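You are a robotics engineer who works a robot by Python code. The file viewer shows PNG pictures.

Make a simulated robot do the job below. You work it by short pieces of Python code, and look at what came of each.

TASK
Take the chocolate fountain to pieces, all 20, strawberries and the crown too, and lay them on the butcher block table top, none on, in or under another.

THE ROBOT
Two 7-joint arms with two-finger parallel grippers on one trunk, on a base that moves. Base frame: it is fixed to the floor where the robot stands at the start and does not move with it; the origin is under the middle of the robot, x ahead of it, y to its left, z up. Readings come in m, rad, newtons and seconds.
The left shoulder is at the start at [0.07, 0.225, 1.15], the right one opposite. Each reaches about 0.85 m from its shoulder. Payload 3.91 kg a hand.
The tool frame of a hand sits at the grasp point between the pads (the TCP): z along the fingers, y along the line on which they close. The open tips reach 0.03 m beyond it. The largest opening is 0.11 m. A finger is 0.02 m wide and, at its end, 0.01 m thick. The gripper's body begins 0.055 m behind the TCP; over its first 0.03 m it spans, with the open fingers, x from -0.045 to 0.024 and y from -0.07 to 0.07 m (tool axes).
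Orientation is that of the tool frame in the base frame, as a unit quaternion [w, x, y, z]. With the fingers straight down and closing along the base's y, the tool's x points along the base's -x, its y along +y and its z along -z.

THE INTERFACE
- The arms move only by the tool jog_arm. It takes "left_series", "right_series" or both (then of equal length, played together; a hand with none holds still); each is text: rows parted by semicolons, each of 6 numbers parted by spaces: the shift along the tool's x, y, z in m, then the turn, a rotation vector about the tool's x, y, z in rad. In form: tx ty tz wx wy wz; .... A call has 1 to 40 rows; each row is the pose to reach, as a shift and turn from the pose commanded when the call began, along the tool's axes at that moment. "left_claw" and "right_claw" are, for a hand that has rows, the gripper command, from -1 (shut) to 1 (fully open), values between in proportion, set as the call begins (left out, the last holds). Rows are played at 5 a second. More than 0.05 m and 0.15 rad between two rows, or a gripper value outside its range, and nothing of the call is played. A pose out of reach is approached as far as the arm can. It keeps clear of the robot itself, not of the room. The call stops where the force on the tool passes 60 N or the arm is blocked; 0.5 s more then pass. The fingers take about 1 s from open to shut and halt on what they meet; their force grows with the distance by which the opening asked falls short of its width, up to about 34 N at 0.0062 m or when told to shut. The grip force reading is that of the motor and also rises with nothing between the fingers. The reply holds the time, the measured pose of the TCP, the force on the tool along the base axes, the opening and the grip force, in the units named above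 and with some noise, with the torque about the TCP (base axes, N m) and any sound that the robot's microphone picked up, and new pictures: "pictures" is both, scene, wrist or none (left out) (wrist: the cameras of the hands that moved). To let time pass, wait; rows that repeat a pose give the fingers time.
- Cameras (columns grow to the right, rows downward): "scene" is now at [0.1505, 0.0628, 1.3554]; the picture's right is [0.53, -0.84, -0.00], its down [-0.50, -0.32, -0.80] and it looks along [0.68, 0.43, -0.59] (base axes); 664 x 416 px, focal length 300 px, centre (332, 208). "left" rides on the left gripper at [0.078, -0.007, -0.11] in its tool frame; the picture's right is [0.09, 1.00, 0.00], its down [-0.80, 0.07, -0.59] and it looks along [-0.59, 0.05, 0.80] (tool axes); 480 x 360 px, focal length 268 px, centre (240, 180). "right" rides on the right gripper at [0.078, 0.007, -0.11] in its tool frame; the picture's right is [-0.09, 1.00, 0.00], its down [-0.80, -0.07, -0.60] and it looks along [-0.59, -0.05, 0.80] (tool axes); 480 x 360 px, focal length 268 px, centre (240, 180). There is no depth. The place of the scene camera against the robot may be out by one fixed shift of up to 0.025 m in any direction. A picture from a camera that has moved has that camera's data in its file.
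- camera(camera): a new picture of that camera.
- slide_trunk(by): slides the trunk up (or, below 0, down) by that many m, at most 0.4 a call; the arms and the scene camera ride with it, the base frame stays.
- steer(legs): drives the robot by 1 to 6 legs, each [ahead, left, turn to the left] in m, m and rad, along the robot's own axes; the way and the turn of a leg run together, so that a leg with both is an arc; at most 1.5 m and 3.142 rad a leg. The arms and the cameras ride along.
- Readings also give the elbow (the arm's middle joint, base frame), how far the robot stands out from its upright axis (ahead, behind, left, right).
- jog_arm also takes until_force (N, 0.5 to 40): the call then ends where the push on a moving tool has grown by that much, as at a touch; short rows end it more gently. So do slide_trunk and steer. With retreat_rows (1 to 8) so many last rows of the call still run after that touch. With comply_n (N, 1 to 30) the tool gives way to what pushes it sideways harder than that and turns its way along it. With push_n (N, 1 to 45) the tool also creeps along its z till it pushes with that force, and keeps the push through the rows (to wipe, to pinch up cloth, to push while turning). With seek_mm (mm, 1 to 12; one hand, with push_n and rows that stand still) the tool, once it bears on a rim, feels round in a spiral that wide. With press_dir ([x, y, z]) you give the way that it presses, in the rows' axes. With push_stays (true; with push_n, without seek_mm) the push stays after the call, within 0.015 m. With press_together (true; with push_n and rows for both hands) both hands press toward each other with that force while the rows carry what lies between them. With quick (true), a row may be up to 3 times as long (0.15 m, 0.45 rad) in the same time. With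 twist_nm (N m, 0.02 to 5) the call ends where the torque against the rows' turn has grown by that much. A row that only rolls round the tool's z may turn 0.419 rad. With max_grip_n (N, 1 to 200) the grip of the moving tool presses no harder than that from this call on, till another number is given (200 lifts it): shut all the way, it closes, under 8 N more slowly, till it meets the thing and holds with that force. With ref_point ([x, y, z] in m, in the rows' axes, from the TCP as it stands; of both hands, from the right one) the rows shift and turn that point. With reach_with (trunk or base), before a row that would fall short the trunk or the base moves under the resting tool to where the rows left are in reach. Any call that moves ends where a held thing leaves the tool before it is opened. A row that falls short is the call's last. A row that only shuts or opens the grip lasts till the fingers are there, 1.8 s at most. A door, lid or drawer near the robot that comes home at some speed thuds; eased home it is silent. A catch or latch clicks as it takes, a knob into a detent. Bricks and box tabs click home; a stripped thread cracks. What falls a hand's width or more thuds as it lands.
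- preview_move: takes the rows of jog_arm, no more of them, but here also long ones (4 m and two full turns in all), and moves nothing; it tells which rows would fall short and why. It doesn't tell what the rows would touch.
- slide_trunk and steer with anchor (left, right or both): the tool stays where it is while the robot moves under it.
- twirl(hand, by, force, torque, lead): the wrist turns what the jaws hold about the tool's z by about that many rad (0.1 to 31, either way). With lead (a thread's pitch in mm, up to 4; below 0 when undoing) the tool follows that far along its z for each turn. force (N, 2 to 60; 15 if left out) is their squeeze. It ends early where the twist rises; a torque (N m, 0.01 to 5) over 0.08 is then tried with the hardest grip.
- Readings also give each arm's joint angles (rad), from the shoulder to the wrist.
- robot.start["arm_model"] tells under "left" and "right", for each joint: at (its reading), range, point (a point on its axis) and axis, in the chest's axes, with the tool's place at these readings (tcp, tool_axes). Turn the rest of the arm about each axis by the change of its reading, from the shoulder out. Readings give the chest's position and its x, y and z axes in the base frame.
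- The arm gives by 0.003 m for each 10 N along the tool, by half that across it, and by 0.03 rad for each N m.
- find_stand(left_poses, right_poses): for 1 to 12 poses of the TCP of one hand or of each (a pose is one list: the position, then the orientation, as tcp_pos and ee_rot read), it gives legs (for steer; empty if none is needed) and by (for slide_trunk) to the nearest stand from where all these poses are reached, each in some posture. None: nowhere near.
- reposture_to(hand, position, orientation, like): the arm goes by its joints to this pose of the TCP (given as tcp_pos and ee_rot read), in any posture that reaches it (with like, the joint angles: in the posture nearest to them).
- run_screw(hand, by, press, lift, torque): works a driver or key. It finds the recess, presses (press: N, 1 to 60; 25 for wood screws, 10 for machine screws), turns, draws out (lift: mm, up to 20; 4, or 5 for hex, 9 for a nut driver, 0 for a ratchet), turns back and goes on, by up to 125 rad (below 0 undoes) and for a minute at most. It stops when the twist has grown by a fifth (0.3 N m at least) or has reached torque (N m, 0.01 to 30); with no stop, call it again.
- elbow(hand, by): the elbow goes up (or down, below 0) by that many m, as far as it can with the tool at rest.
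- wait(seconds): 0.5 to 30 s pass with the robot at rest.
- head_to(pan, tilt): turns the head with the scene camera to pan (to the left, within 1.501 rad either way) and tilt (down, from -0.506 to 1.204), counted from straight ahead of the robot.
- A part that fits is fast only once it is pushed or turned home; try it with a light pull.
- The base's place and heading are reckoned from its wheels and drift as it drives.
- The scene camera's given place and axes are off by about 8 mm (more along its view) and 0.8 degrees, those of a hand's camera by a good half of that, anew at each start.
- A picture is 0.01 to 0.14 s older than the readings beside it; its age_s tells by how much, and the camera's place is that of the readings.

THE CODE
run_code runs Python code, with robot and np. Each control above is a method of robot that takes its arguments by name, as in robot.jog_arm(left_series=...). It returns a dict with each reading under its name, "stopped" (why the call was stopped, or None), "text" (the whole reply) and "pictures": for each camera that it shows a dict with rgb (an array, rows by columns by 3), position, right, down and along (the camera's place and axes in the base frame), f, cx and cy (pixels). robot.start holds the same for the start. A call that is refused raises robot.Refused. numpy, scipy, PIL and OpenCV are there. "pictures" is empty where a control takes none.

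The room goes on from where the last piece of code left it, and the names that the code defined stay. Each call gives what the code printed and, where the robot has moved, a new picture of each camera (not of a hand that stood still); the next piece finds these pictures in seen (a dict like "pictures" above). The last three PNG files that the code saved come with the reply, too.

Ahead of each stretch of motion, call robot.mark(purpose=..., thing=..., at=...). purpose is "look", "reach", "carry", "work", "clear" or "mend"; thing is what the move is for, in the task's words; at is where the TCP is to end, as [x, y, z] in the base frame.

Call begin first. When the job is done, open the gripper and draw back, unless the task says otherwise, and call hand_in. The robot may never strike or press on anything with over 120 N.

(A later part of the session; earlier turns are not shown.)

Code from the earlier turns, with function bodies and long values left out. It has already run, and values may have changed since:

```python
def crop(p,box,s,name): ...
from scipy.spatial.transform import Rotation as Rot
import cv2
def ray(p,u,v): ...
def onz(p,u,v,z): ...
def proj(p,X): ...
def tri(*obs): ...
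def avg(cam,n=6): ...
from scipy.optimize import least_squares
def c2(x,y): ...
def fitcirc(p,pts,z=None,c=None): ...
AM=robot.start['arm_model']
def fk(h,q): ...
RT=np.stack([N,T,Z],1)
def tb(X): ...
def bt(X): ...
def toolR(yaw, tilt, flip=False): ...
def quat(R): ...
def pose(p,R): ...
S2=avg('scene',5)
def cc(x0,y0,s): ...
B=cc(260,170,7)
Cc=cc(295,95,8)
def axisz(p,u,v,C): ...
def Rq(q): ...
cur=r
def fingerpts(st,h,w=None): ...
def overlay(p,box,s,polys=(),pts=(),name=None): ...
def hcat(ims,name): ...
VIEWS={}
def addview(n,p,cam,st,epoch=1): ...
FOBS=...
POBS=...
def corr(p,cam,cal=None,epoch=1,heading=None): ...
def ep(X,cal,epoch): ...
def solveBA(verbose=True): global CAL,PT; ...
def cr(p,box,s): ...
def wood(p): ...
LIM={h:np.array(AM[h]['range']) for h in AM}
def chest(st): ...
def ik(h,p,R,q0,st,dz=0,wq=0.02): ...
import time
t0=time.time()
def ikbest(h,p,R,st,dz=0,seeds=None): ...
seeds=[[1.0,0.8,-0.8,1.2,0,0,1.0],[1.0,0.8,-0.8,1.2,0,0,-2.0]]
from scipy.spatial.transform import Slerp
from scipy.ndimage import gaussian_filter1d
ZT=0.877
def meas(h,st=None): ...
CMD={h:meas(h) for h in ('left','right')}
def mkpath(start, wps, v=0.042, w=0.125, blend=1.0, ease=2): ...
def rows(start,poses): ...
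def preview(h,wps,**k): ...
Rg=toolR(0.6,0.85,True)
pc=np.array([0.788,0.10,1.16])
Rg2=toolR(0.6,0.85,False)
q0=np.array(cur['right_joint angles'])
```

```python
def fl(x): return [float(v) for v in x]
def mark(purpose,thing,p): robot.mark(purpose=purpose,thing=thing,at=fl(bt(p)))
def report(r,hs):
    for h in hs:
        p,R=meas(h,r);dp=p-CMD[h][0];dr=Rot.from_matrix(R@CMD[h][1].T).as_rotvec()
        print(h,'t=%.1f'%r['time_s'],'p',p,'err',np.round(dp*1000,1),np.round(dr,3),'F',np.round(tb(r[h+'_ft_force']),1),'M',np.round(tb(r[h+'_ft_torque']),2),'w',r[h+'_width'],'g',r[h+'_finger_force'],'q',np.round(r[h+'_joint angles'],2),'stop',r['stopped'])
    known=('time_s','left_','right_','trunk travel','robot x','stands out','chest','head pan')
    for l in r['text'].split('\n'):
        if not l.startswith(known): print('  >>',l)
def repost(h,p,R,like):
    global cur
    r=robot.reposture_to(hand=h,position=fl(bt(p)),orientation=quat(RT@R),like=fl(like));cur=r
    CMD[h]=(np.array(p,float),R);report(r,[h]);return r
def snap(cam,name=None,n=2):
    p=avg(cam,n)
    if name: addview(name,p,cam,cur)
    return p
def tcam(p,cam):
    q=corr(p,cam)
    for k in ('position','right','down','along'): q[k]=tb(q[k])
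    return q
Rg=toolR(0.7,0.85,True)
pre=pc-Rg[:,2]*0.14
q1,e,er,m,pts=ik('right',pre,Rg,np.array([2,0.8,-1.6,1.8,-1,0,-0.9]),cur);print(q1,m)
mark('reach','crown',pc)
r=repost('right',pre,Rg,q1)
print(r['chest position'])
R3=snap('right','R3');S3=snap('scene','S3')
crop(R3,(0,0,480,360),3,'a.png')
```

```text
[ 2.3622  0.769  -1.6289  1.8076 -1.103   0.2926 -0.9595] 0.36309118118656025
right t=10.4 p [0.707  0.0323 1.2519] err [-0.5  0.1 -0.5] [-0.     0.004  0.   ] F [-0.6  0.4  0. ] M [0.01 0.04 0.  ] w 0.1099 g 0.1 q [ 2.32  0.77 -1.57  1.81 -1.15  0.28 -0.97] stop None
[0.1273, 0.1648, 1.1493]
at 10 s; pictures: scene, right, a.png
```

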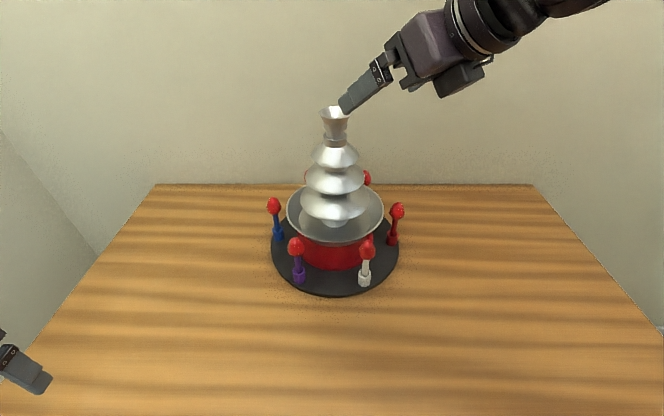

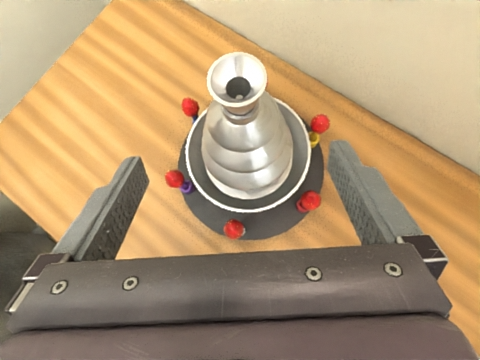

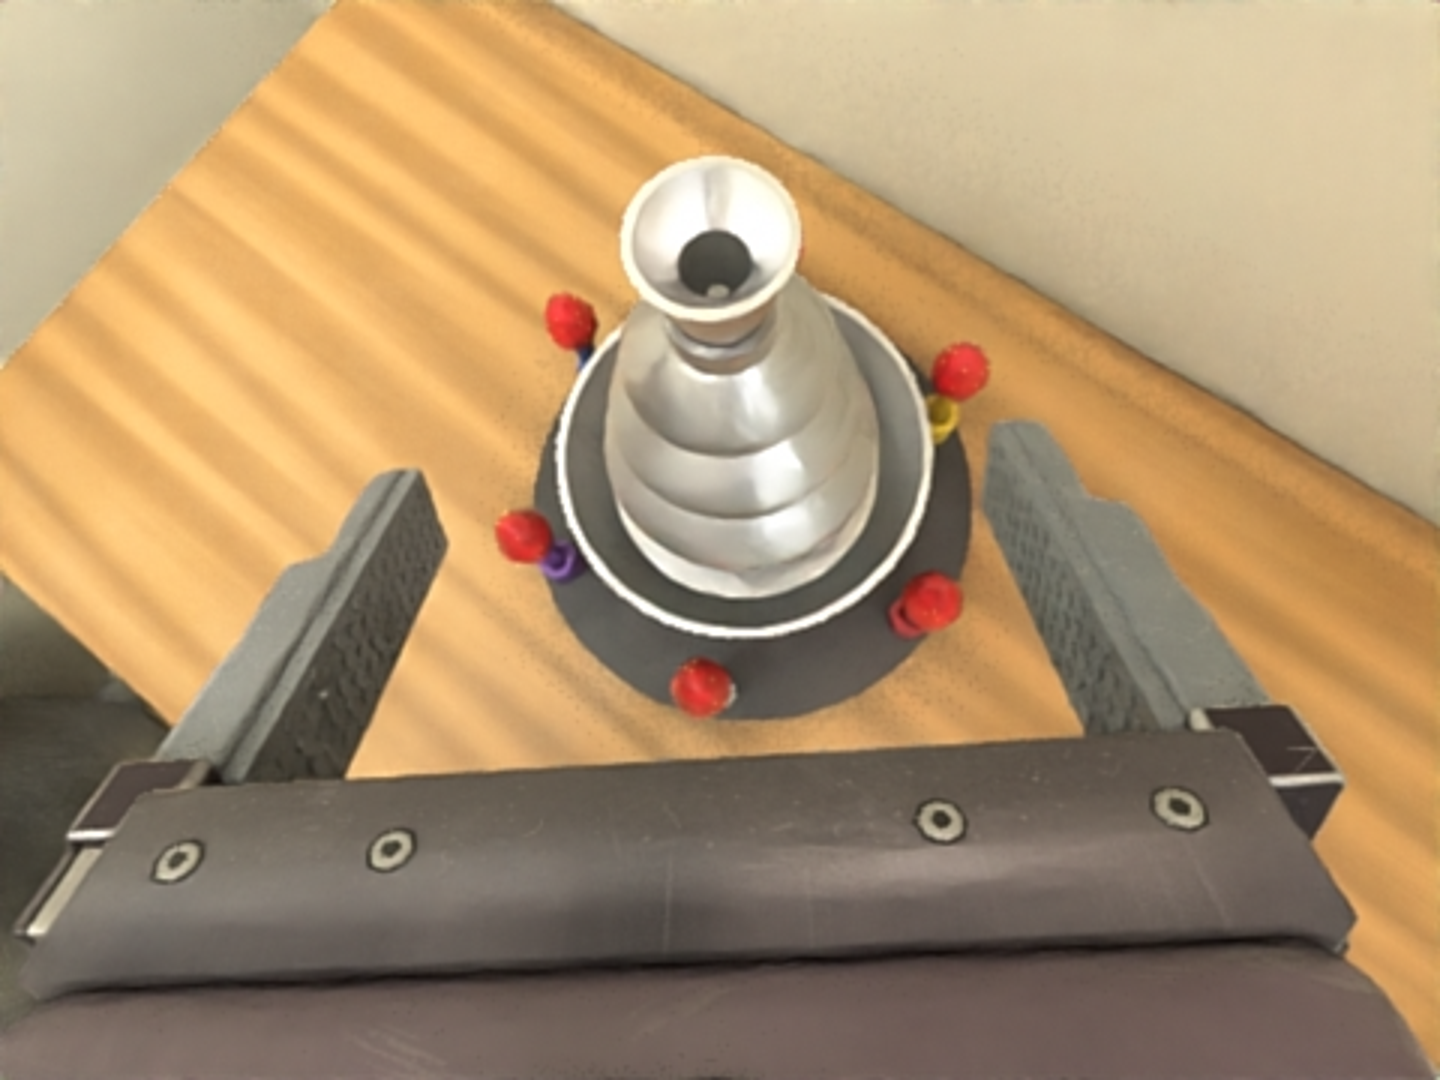

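```python
def redblobs(p,minarea=40):
    im=p['rgb'].astype(float);m=((im[...,0]>1.9*im[...,1])&(im[...,0]>1.9*im[...,2])&(im[...,0]>120)).astype(np.uint8)
    m=cv2.morphologyEx(m,cv2.MORPH_CLOSE,np.ones((3,3),np.uint8))
    n,lab,stt,cen=cv2.connectedComponentsWithStats(m)
    return [(np.round(cen[i]+0.5,1).tolist(),stt[i,2:].tolist()) for i in range(1,n) if stt[i,4]>minarea]
print(redblobs(R3));print(redblobs(S2))
D=cc(0,0,3)
POBS['sw'].append(('R3',*D(701,687)));POBS['sp'].append(('R3',*D(523,536)));POBS['sb'].append(('R3',*D(571,320)));POBS['sr'].append(('R3',*D(933,600)))
POBS['crown'].append(('R3',*D(712,238)))
POBS['cp']=[('R3',*D(557,559)),('S2',*B(271,703))]
POBS['cy']=[('R3',*D(941,413))]
del POBS['cy']
solveBA()
overlay(S3,(320,70,380,130),10,fingerpts(cur,'right')+[],name='a.png')
overlay(corr(S3,'scene'),(320,70,380,130),10,fingerpts(cur,'right'),name='a.png')
crop(R3,(190,40,290,140),9,'b.png')
```

```text
[([189.8, 106.9], [17, 18, 228]), ([320.2, 124.0], [18, 20, 271]), ([174.5, 179.1], [18, 17, 241]), ([309.2, 202.1], [24, 21, 352]), ([233.8, 229.8], [18, 18, 254])]
[([367.3, 177.8], [6, 14, 48]), ([273.0, 205.7], [12, 18, 156]), ([398.1, 211.0], [12, 19, 161]), ([296.6, 246.8], [16, 19, 253]), ([366.8, 249.6], [17, 20, 269]), ([336.7, 258.0], [8, 10, 42])]
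R2 right [ 0.4 -1.1]; R2 right [0.6 0.6]; R2 right [-0.4 -1.4]; R2 right [-0.3  1.3]; L2 left [ 0.1 -0.7]; L2 left [0.2 1.3]; L2 left [ 0.3 -1.1]; L2 left [-0.7  0.6]; S2 right [-1.3 -0.3]; S2 right [-0.8  0.9]; S2 right [-0.9  0.6]; S2 left [-1.   0.2]; S2 left [-1.4  1.3]; S0 left [0.1 0.9]; S0 left [-1.2  1.5]; S1 right [ 1.1 -1.7]; S1 right [2.3 0.6]; S1 right [ 2.5 -0. ]; S1 left [ 2.  -0.6]; S1 left [1.8 0.4]; sw R2 [0.4 0.5]; sw S2 [-0.  -0.6]; sw S0 [-0.1  0.3]; sw S1 [0.1 0.5]; sw R3 [0.3 0.6]; sp S2 [-0.5 -0.5]; sp S0 [-0.  0.]; sp S1 [0.8 0. ]; sp R3 [-0.3  0. ]; sb S2 [-0.2 -0.4]; sb S0 [0.2 0.1]; sb S1 [-0.   0.6]; sb R3 [ 0.3 -0. ]; sr S2 [-0.4 -0.5]; sr S0 [-0.2 -0. ]; sr R3 [0.1 0.5]; cw R2 [-0.  -0.2]; cw S2 [-0.  -0.2]; FR R2 [-1.  -0.2]; FR R0 [-0.1 -0.2]; FR S1 [-0.4 -0.1]; FR S0 [-0.8 -0.4]; FL L2 [0.  0.1]; FL S0 [0.1 0.4]; BR S2 [-0.6  0.1]; BR S0 [0.6 0.1]; BL S2 [-0.1  0. ]; BL S0 [ 0.1 -0. ]; crown S2 [-0.6 -0.1]; crown S0 [ 0.4 -0.1]; crown R3 [0.1 0.2]; cp R3 [0. 0.]; cp S2 [-0. -0.]; 
cost 36.02034779323541 cal [-0.0053 -0.0001  0.0242 -0.0045  0.005  -0.0072 -0.0174 -0.0044  0.0036
  0.0051 -0.0101 -0.0046 -0.0046 -0.0067  0.0014 -0.0008 -0.0028  0.0048
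 -0.0016 -0.001  -0.0038  0.0023  0.0046 -0.0016 -0.0017]
sw [0.6842 0.0458 0.984 ]
sp [0.6908 0.17   0.9844]
sb [0.8023 0.2255 0.9847]
sr [ 0.7879 -0.0219  0.9841]
cw [0.6828 0.0454 0.9192]
FR [ 0.4563 -0.4519  0.8773]
FL [0.4563 0.6086 0.8776]
BR [ 1.0255 -0.4542  0.8776]
BL [1.0283 0.6116 0.8775]
crown [0.7956 0.1016 1.1835]
cp [0.6908 0.1694 0.9183]
at 10 s; pictures: a.png, b.png
```

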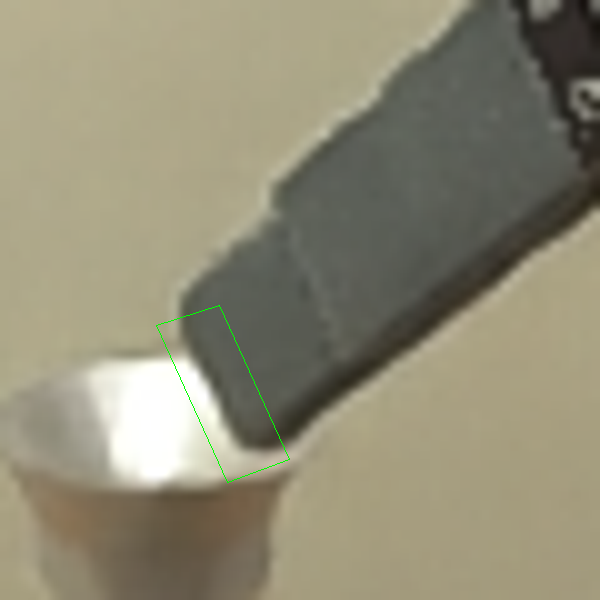

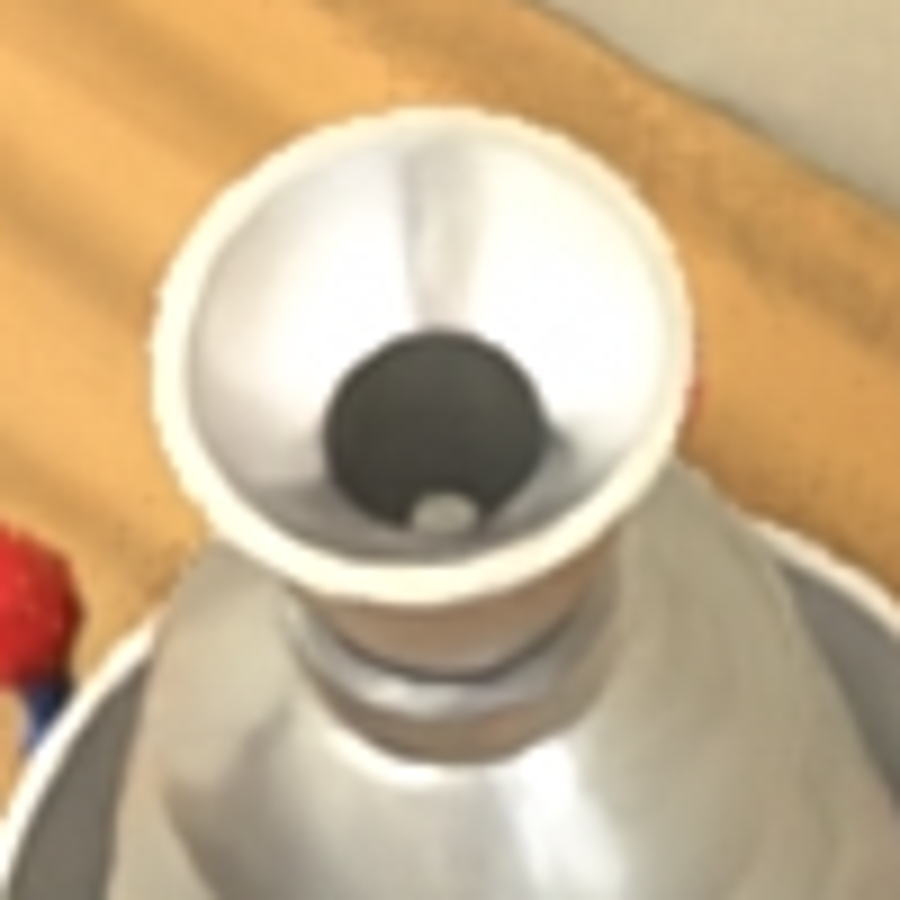

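```python
FOBS+= [('S3','right',(.01,-1,.009),320+180/10,70+292/10,1.5),('S3','right',(-.01,-1,.009),320+245/10,70+450/10,1.5)]
solveBA(False)
C=(PT['sb'][:2]+PT['sr'][:2]+PT['crown'][:2]*2)/4;print(C)
def circ(c,z,r,n=40):
    a=np.linspace(0,2*np.pi,n,endpoint=False);return np.stack([c[0]+r*np.cos(a),c[1]+r*np.sin(a),np.full(n,z)],1)
def fitring(obs,C,x0):
    # obs: list of (tcam,[(u,v)..]) on one ring about the axis
    def res(a):
        out=[]
        for p,pts in obs:
            uv=proj(p,circ(C,a[0],a[1],720))
            for q in pts: out.append(np.min(np.linalg.norm(uv-q,axis=1)))
        return out
    s=least_squares(res,x0,x_scale=0.01,diff_step=1e-4);return np.round(s.x,4),np.round(np.max(s.fun),1)
s2=tcam(S2,'scene');r3=tcam(R3,'right');E=cc(190,40,9)
print('crown rim',fitring([(s2,[Cc(200,140),Cc(445,135),Cc(320,85),Cc(320,193)]),(r3,[E(152,370),E(440,107),E(692,340),E(425,603)])],C,[1.183,0.024]))
print('crown skirt bottom',fitring([(s2,[Cc(228,262),Cc(414,262)]),(r3,[E(450,680),E(330,625),E(570,615)])],C,[1.15,0.019]))
print('collar3 top',fitring([(s2,[Cc(226,330),Cc(413,330),Cc(320,366)]),(r3,[E(450,718),E(300,640),E(600,630)])],C,[1.14,0.02]))
print('collar3 bottom',fitring([(s2,[Cc(232,382),Cc(411,382),Cc(320,422)]),(r3,[E(455,765),E(320,700),E(590,700)])],C,[1.13,0.02]))
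print('t3 rim',fitring([(s2,[Cc(129,480),Cc(513,480),Cc(320,585)]),(r3,[D(730,452),D(640,400),D(820,400)])],C,[1.1,0.04]))
print('collar2 bottom',fitring([(s2,[Cc(240,600),Cc(405,600),Cc(320,628)])],C,[1.08,0.02]))
print('t2 rim',fitring([(s2,[Cc(86,660),Cc(557,660),Cc(320,802)]),(r3,[D(735,517),D(640,475),D(835,465)])],C,[1.06,0.055]))
print('t1 rim',fitring([(s2,[Cc(40,830),Cc(602,830),Cc(320,1000)]),(r3,[D(745,597),D(604,450),D(880,450)])],C,[1.01,0.07]))
print('col foot',fitring([(s2,[Cc(212,1000),Cc(430,1000),Cc(320,1062)])],C,[0.97,0.03]))
print('bowl rim',fitring([(s2,[B(182,280),B(870,280),B(525,507)]),(r3,[D(745,640),D(555,460),D(935,460)])],C,[0.98,0.1]))
print('plate',fitring([(s2,[B(78,550),B(973,550),B(525,880)]),(r3,[D(765,718),D(533,510),D(972,510)])],C,[0.885,0.14]))
print('red bottom',fitring([(s2,[B(525,703),B(330,630),B(700,650)])],C,[0.885,0.08]))
```

```text
cost 38.20640014175848 cal [-0.0052  0.0003  0.0231 -0.0046  0.0051 -0.0076 -0.0168 -0.0039  0.0033
  0.0052 -0.0105 -0.0041 -0.005  -0.0067  0.0011 -0.0008 -0.0031  0.0053
 -0.0015 -0.0011 -0.0039  0.0025  0.0047 -0.0017 -0.0012]
sw [0.6844 0.046  0.9832]
sp [0.6909 0.1703 0.9836]
sb [0.8025 0.2258 0.9839]
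sr [ 0.7882 -0.0217  0.9832]
cw [0.6829 0.0455 0.9185]
FR [ 0.4564 -0.452   0.8765]
FL [0.4564 0.6087 0.8768]
BR [ 1.0263 -0.4547  0.8769]
BL [1.0286 0.6118 0.8767]
crown [0.7961 0.1019 1.1827]
cp [0.691  0.1697 0.9174]
[0.7957 0.102 ]
crown rim (array([1.1839, 0.0258]), np.float64(1.5))
crown skirt bottom (array([1.1549, 0.019 ]), np.float64(1.0))
collar3 top (array([1.143 , 0.0192]), np.float64(0.8))
collar3 bottom (array([1.1305, 0.0192]), np.float64(0.7))
t3 rim (array([1.1052, 0.0396]), np.float64(2.1))
collar2 bottom (array([1.0814, 0.0218]), np.float64(0.7))
t2 rim (array([1.0582, 0.0532]), np.float64(1.4))
t1 rim (array([1.0092, 0.0711]), np.float64(6.3))
col foot (array([0.9562, 0.0287]), np.float64(0.7))
bowl rim (array([0.9885, 0.0988]), np.float64(1.2))
plate (array([0.8888, 0.1402]), np.float64(1.2))
red bottom (array([0.8813, 0.0766]), np.float64(0.5))
at 10 s; pictures: none, as the robot has not moved
```

```python
def clawv(w): return float(np.clip(2*w/0.11-1,-1,1))
def play(h,ps,width=None,quiet=False,**kw):
    global cur
    a={h+'_series':rows(CMD[h],ps)}
    if width is not None: a[h+'_claw']=clawv(width)
    r=robot.jog_arm(**a,**kw);cur=r
    CMD[h]=ps[-1]
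    if not quiet or r['stopped']: report(r,[h])
    m=meas(h)
    if r['stopped'] or np.linalg.norm(m[0]-CMD[h][0])>0.004 or Rot.from_matrix(m[1].T@CMD[h][1]).magnitude()>0.03:
        CMD[h]=m
        if not r['stopped']: print('  !! off target',m[0]-ps[-1][0])
    return r
def go(h,wps,width=None,v=0.042,w=0.125,blend=1.0,**kw):
    ps=mkpath(CMD[h],wps,v=v,w=w,blend=blend)
    assert len(ps)<=40,len(ps)
    return play(h,ps,width,**kw)
def grip(h,n=15): return play(h,[CMD[h]],0.0,max_grip_n=n)
def P3(c,z): return np.array([c[0],c[1],z])
UP=np.array([0,0,1.])
g=P3(C,1.178)-Rg[:,2]*0.015
mark('reach','crown',g)
go('right',[(g-Rg[:,2]*0.05,Rg),(g,Rg,0.022)],width=0.075)
R4=snap('right','R4');S4=snap('scene','S4')
overlay(tcam(R4,'right'),(120,60,360,260),4,[circ(C,1.183,0.025)],name='a.png')
overlay(tcam(S4,'scene'),(295,70,395,170),8,[circ(C,1.183,0.025)],name='b.png')
```

```text
right t=12.0 p [0.7871 0.0941 1.1872] err [-0.  -0.7 -0.7] [-0.002  0.004 -0.002] F [-0.9 -0.   0.1] M [-0.01 -0.03  0.  ] w 0.0747 g 0.1 q [ 2.16  0.54 -1.68  1.59 -0.97  0.14 -1.02] stop None
  >> right joints allow a turn about the tool's z of: [4.189, -2.443]
at 12 s; pictures: scene, right, a.png, b.png
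```

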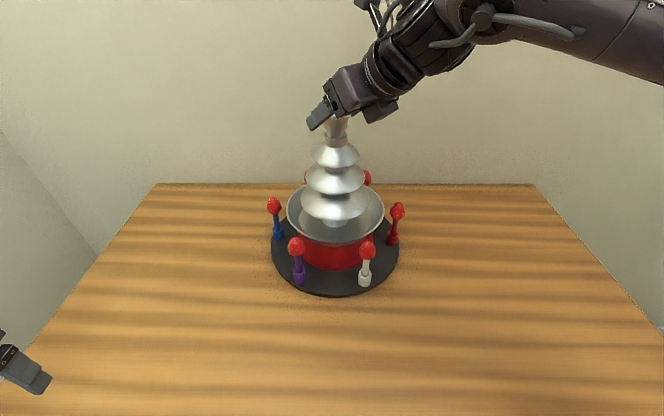

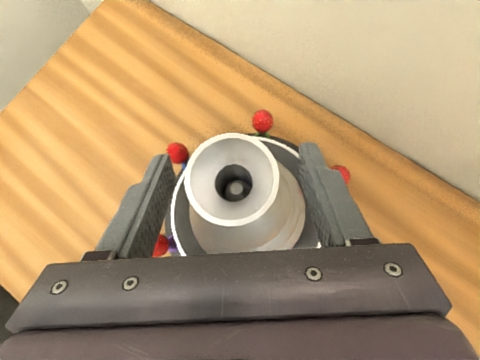

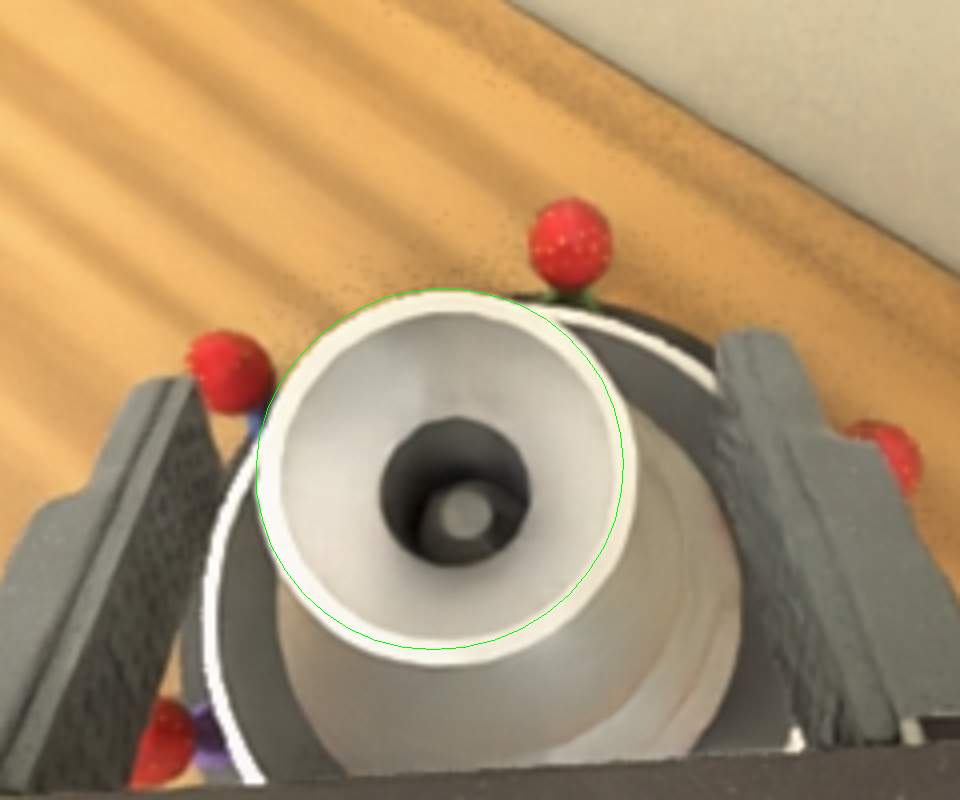

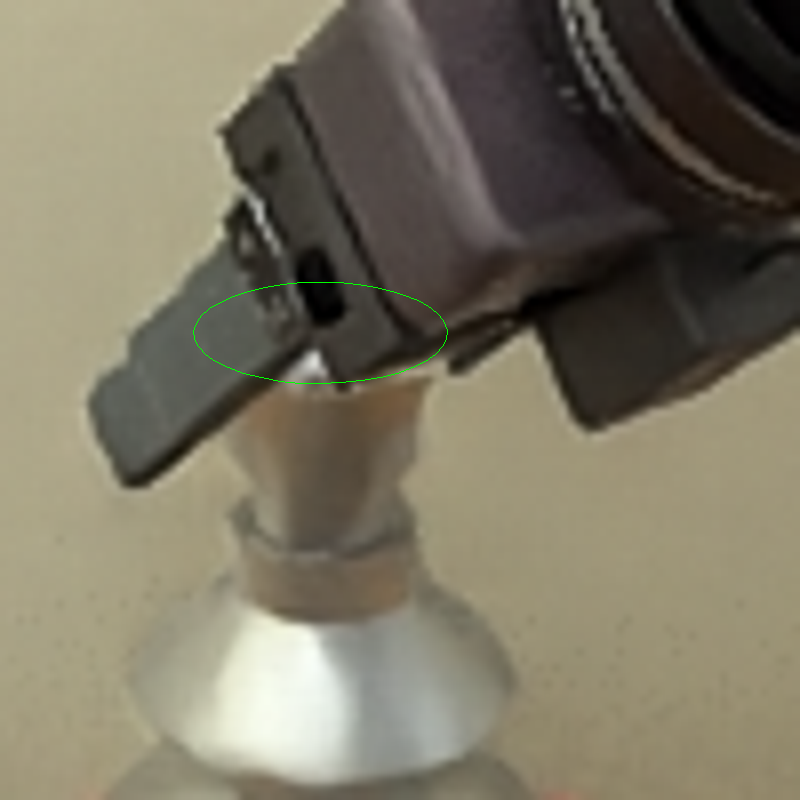

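```python
mark('work','crown',g+UP*0.035)
grip('right',15)
go('right',[(g+UP*0.035,Rg,0.012)],until_force=12)
S5=snap('scene','S5')
crop(S5,(285,40,405,190),7,'a.png')
```

```text
right t=14.0 p [0.7872 0.0943 1.1871] err [ 0.1 -0.4 -0.8] [-0.002  0.004 -0.002] F [-0.7  0.6  0.9] M [-0.    0.04 -0.01] w 0.0496 g 13.1 q [ 2.16  0.54 -1.68  1.59 -0.97  0.14 -1.02] stop None
  >> right joints allow a turn about the tool's z of: [4.189, -2.443]
right t=15.9 p [0.7867 0.0946 1.2231] err [-0.4 -0.1  0.2] [-0.001  0.006 -0.   ] F [ 0.3 -0.8  0.2] M [-0.01 -0.   -0.01] w 0.0496 g 12.6 q [ 2.21  0.51 -1.65  1.52 -1.02  0.21 -1.04] stop None
  >> right joints allow a turn about the tool's z of: [4.189, -2.443]
  >> heard: pop
at 16 s; pictures: scene, right, a.png
```

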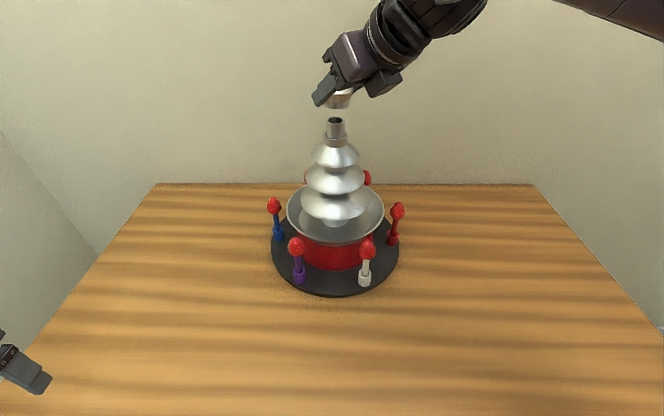

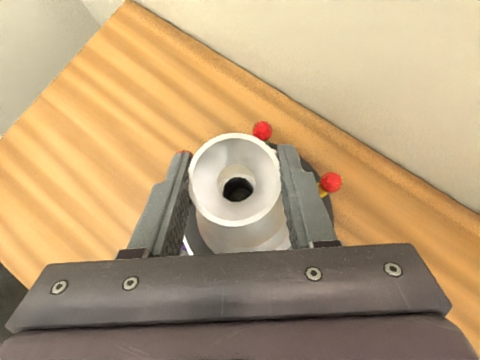

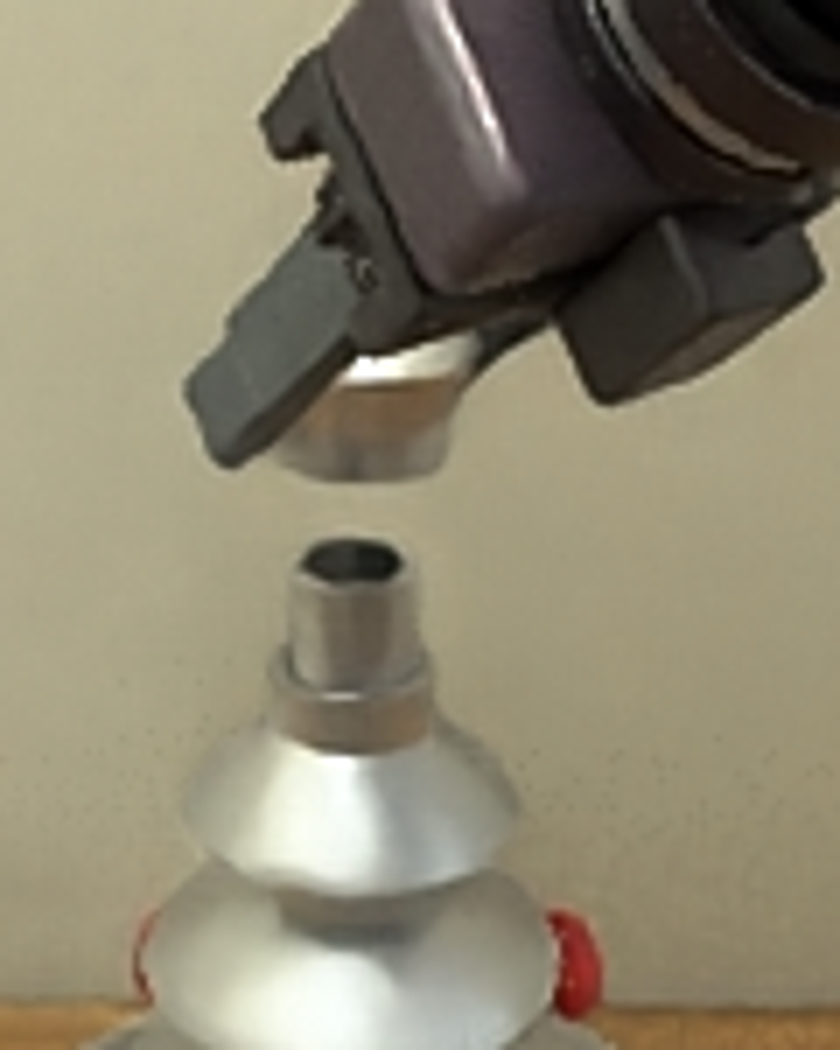

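```python
def yawed(R,a): return Rot.from_euler('z',a).as_matrix()@R
def heading(R): 
    y=R[:,1]; return np.arctan2(y[0],-y[1])   # for the camera-on-top roll
Rp=toolR(0.15,0.85,True)
tp=P3([0.93,-0.14],ZT+0.023)-Rp[:,2]*0.015
wps=[(np.array([0.82,-0.02,1.215]),toolR(0.55,0.85,True)),(tp+[-0.01,0,0.13],Rp),(tp+UP*0.012,Rp,0.03)]
print(preview('right',wps))
mark('carry','crown',tp)
go('right',wps)
go('right',[(tp-UP*0.012,Rp,0.004)],blend=0,until_force=3)
R5=snap('right');S5=snap('scene')
crop(S5,(390,150,520,260),7,'a.png')
```

```text
every row is in reach
right t=20.0 p [ 0.9195 -0.1421  0.9236] err [ 0.6 -0.4  1.7] [-0.001 -0.001 -0.004] F [ 0.4 -0.6  0.1] M [-0.    0.02 -0.01] w 0.0496 g 12.8 q [ 1.71  0.75 -1.96  1.36 -0.54 -0.23 -1.13] stop None
  >> right joints allow a turn about the tool's z of: [6.283, -2.269]
right t=21.8 p [ 0.9189 -0.1403  0.9096] err [ 0.   1.4 11.7] [-0.001 -0.001 -0.002] F [0.4 0.5 0.8] M [-0.02 -0.   -0.05] w 0.0496 g 11.9 q [ 1.68  0.74 -1.97  1.34 -0.51 -0.24 -1.14] stop stopped in row 6 (right hand): the force on the tool changed by as much as was asked; the commanded pose now lies on the row's line, as far along as the tool got
  >> right joints allow a turn about the tool's z of: [6.283, -2.269]
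  >> stopped in row 6 (right hand): the force on the tool changed by as much as was asked; the commanded pose now lies on the row's line, as far along as the tool got
at 22 s; pictures: scene, right, a.png
```

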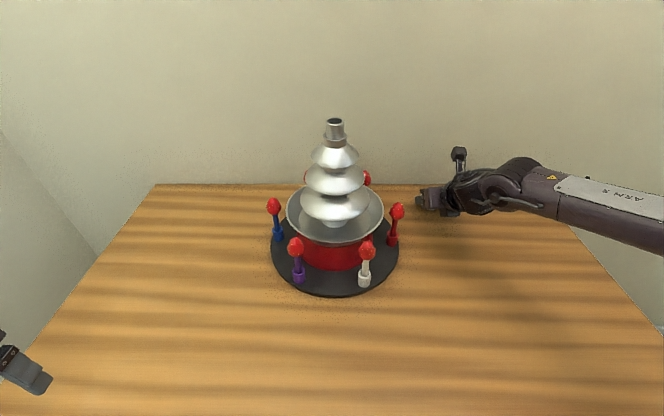

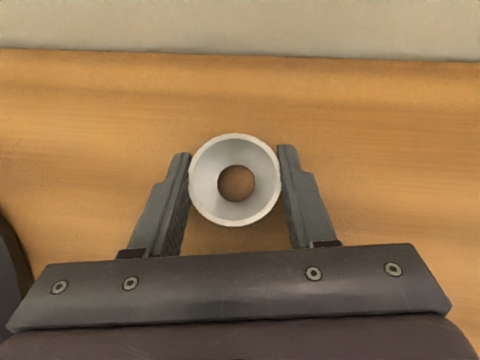

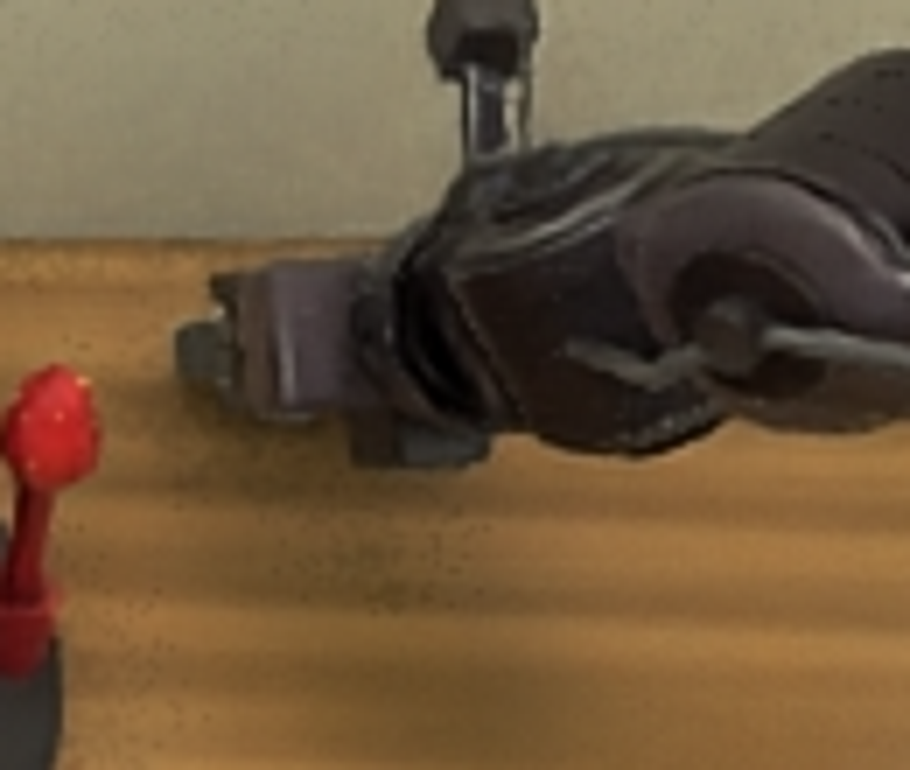

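```python
def toolray(p,cam,st,h,u,v):
    q=tcam(p,cam);tp_,R=meas(h,st);o,d=ray(q,u,v);return R.T@(o-tp_),R.T@d
def tri2(rs):
    A_=np.zeros((3,3));b=np.zeros(3)
    for o,d in rs: M=np.eye(3)-np.outer(d,d);A_+=M;b+=M@o
    return np.linalg.solve(A_,b)
print('box corner',tri2([toolray(S3,'scene',VIEWS['S3']['st'],'right',441,98),toolray(S4,'scene',VIEWS['S4']['st'],'right',295+592/8,70+432/8),toolray(S5,'scene',cur,'right',390+355/7,150+465/7)]))
def cornergrasp(c,zc,R,a=0.003):
    # TCP such that the lowest corner of the finger tip is at height zc, a beyond the axis c
    d=R[:,2].copy();d[2]=0;d/=np.linalg.norm(d)
    sx=-1 if R[2,0]>0 else 1
    return P3(c,zc)+d*a-R[:,2]*0.029-R[:,0]*0.01*sx
def release(h,width,n=1): return play(h,[CMD[h]]*n,width,quiet=True)
Rg=toolR(0.7,1.0,True)
g=cornergrasp(C,1.1325,Rg,0.004);print(g)
p0,R0_=CMD['right']
mark('clear','crown',p0-R0_[:,2]*0.04+UP*0.02)
release('right',0.07)
mark('reach','small tier',g)
pre=g-Rg[:,2]*0.05+UP*0.005
wps=[(p0-R0_[:,2]*0.035+UP*0.015,R0_,0.03),(np.array([0.80,-0.10,1.10]),toolR(0.45,0.92,True)),(g-Rg[:,2]*0.10+UP*0.0,Rg),(pre,Rg)]
print(preview('right',wps))
go('right',wps)
R6=snap('right','R6');S6=snap('scene','S6')
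rings=[circ(C,1.168,0.015),circ(C,1.143,0.0192),circ(C,1.1305,0.0192),circ(C,1.105,0.04)]
overlay(tcam(R6,'right'),(140,60,340,260),5,rings,name='a.png')
overlay(tcam(S6,'scene'),(295,90,395,190),8,rings,name='b.png')
```

```text
box corner [-0.0427 -0.0122 -0.0613]
[0.7842 0.0923 1.1566]
every row is in reach
right t=26.4 p [0.7516 0.0636 1.1871] err [-0.4 -1.6 -1.5] [-0.001  0.001 -0.002] F [-0.2 -0.4  0.3] M [-0.   -0.01 -0.03] w 0.0696 g 0.0 q [ 2.15  0.78 -1.67  1.89 -0.85  0.01 -0.99] stop None
  >> right joints allow a turn about the tool's z of: [4.189, -2.269]
at 26 s; pictures: scene, right, a.png, b.png
```

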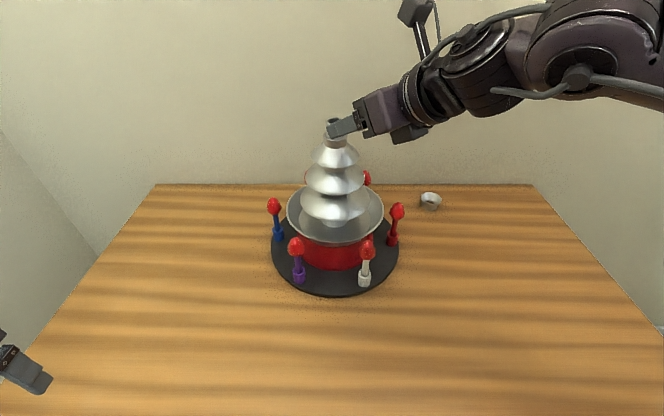

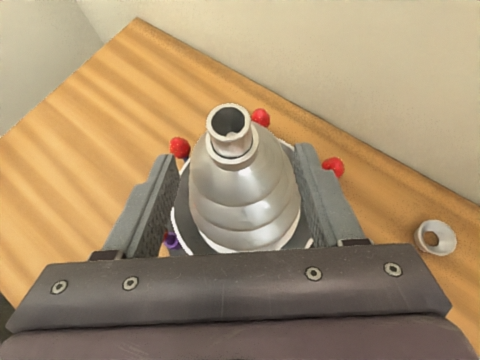

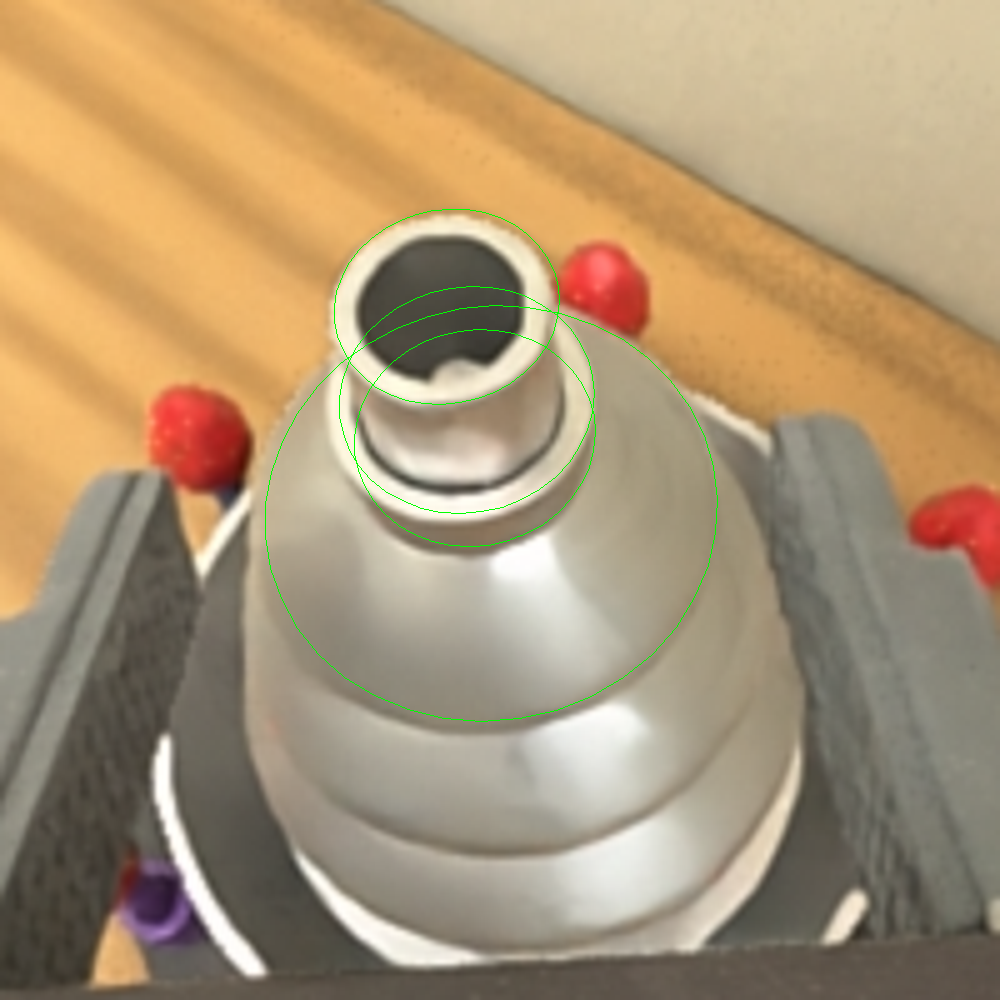

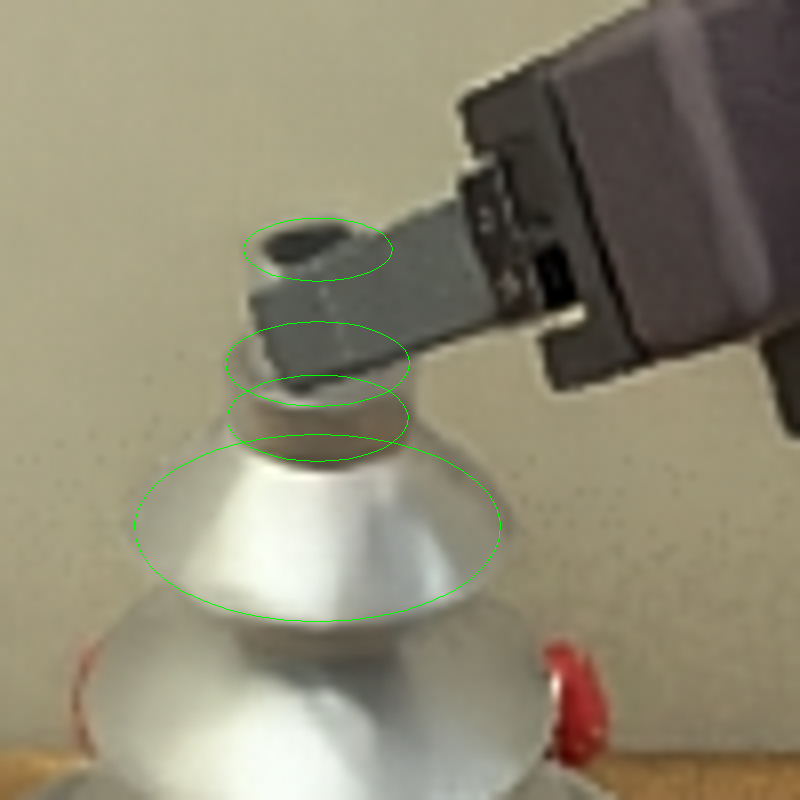

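```python
go('right',[(g,Rg,0.022)])
mark('work','small tier',g+UP*0.08)
grip('right',20)
go('right',[(g+UP*0.02,Rg,0.012)],until_force=15)
S7=snap('scene','S7')
crop(S7,(285,70,405,220),7,'a.png')
```

```text
right t=27.7 p [0.7838 0.0908 1.1561] err [-0.5 -1.5 -0.5] [-0.     0.001  0.002] F [ 0.6 -0.7 -0.3] M [-0.04 -0.01 -0.01] w 0.0696 g 0.1 q [ 2.07  0.68 -1.7   1.79 -0.77 -0.06 -1.03] stop None
  >> right joints allow a turn about the tool's z of: [4.363, -2.269]
right t=29.8 p [0.7839 0.0906 1.1564] err [-0.4 -1.7 -0.2] [0.001 0.001 0.002] F [-0.8  0.4  0. ] M [-0.01  0.04  0.03] w 0.0381 g 19.9 q [ 2.07  0.68 -1.7   1.79 -0.77 -0.06 -1.03] stop None
  >> right joints allow a turn about the tool's z of: [4.363, -2.269]
right t=31.2 p [0.7831 0.0895 1.1758] err [-1.2 -2.8 -0.8] [0.001 0.001 0.002] F [-0.8 -0.7 -1.1] M [0.04 0.05 0.03] w 0.0381 g 20.4 q [ 2.1   0.67 -1.68  1.76 -0.8  -0.02 -1.03] stop None
  >> right joints allow a turn about the tool's z of: [4.363, -2.443]
at 31 s; pictures: scene, right, a.png
```

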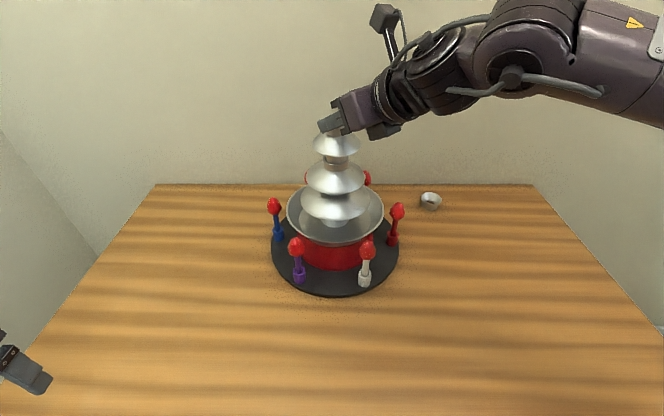

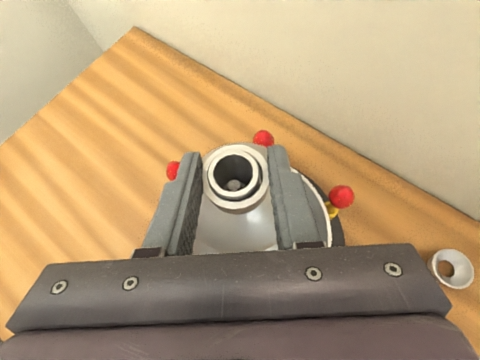

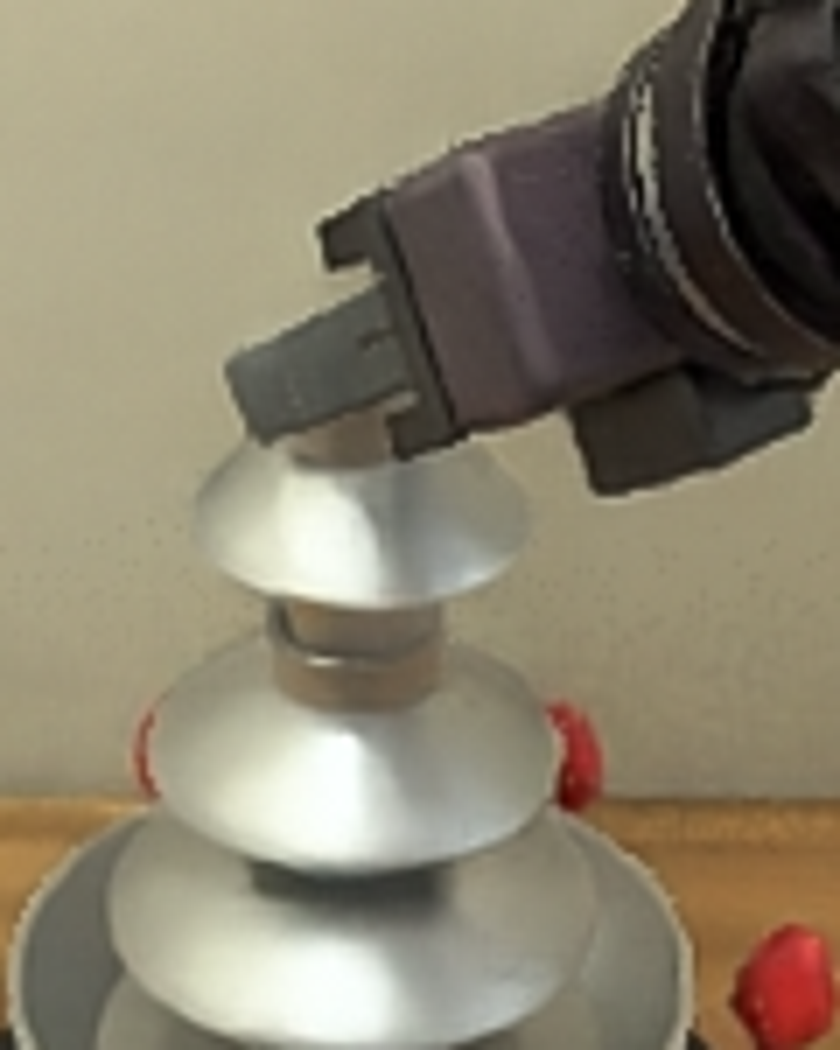

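```python
def play(h,ps,width=None,quiet=False,**kw):
    global cur
    a={h+'_series':rows(CMD[h],ps)}
    if width is not None: a[h+'_claw']=clawv(width)
    r=robot.jog_arm(**a,**kw);cur=r
    CMD[h]=ps[-1]
    if not quiet or r['stopped']: report(r,[h])
    CMD[h]=meas(h)
    return r
def report(r,hs):
    for h in hs:
        p,R=meas(h,r);dp=p-CMD[h][0];dr=Rot.from_matrix(R@CMD[h][1].T).as_rotvec()
        print(h,'t=%.1f'%r['time_s'],'p',p,'err',np.round(dp*1000,1),np.round(dr,3),'F',np.round(tb(r[h+'_ft_force']),1),'M',np.round(tb(r[h+'_ft_torque']),2),'w',r[h+'_width'],'g',r[h+'_finger_force'],'q',np.round(r[h+'_joint angles'],2))
    known=('time_s','left_','right_','trunk travel','robot x','stands out','chest','head pan','right joints allow','left joints allow')
    for l in r['text'].split('\n'):
        if not l.startswith(known): print('  >>',l[:200])
def need(t):
    assert t.startswith('every row is in reach'),t
def setdown(h,tp,R,f=3,over=0.008):
    r=go(h,[(tp-UP*over,R,0.004)],blend=0,until_force=f)
    return r['stopped'] is not None and 'force' in r['stopped']
Rp=toolR(-0.05,1.0,True)
tp=cornergrasp([0.93,-0.245],ZT+0.028,Rp,0.004);print(tp)
CMD['right']=meas('right')
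wps=[(g+UP*0.05,Rg,0.02),(g+UP*0.092,Rg,0.03),(np.array([0.82,-0.05,1.24]),toolR(0.45,1.0,True)),(tp+[-0.01,0,0.13],Rp),(tp+UP*0.009,Rp,0.03)]
need(preview('right',wps))
mark('carry','small tier',tp)
go('right',wps)
ok=setdown('right',tp,Rp);print(ok)
```

```text
[ 0.915  -0.2443  0.9291]
right t=36.1 p [ 0.9151 -0.2431  0.9385] err [0.1 1.2 0.4] [-0.006  0.004 -0.003] F [-0.3 -0.3 -0.5] M [-0.01  0.   -0.03] w 0.0381 g 20.0 q [ 1.72  0.93 -2.02  1.43 -0.39 -0.37 -1.14]
right t=37.4 p [ 0.9175 -0.2434  0.9294] err [2.5 0.8 8.3] [ 0.006 -0.006  0.002] F [ 0.1  0.6 -0.1] M [0.   0.   0.02] w 0.0381 g 19.2 q [ 1.7   0.93 -2.02  1.42 -0.35 -0.37 -1.14]
  >> stopped in row 4 (right hand): the force on the tool changed by as much as was asked; the commanded pose now lies on the row's line, as far along as the tool got
True
at 37 s; pictures: scene, right
```

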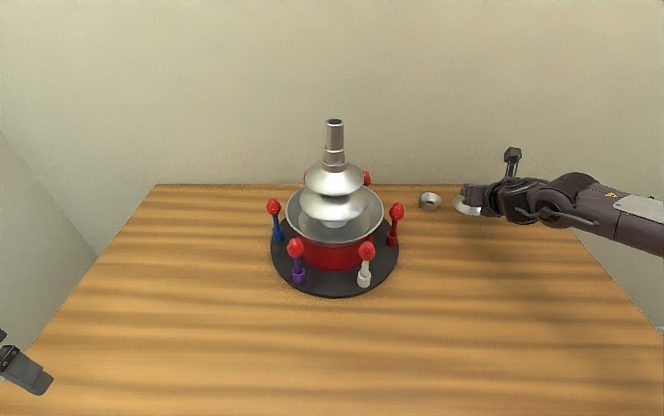

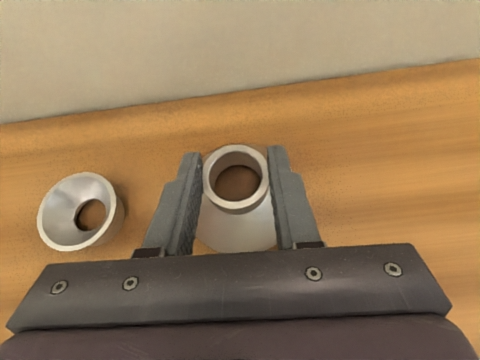

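```python
S8=snap('scene','S8',3);s8=tcam(S8,'scene')
rings=[circ(C,1.168,0.015),circ(C,1.094,0.023),circ(C,1.0814,0.023),circ(C,1.058,0.054),circ(C,1.009,0.067),circ(C,0.9885,0.0988)]
hcat([overlay(s8,(280,105,390,255),6,rings),overlay(s8,(280,105,390,255),6,[])],'a.png')
```

```text
at 37 s; pictures: a.png
```

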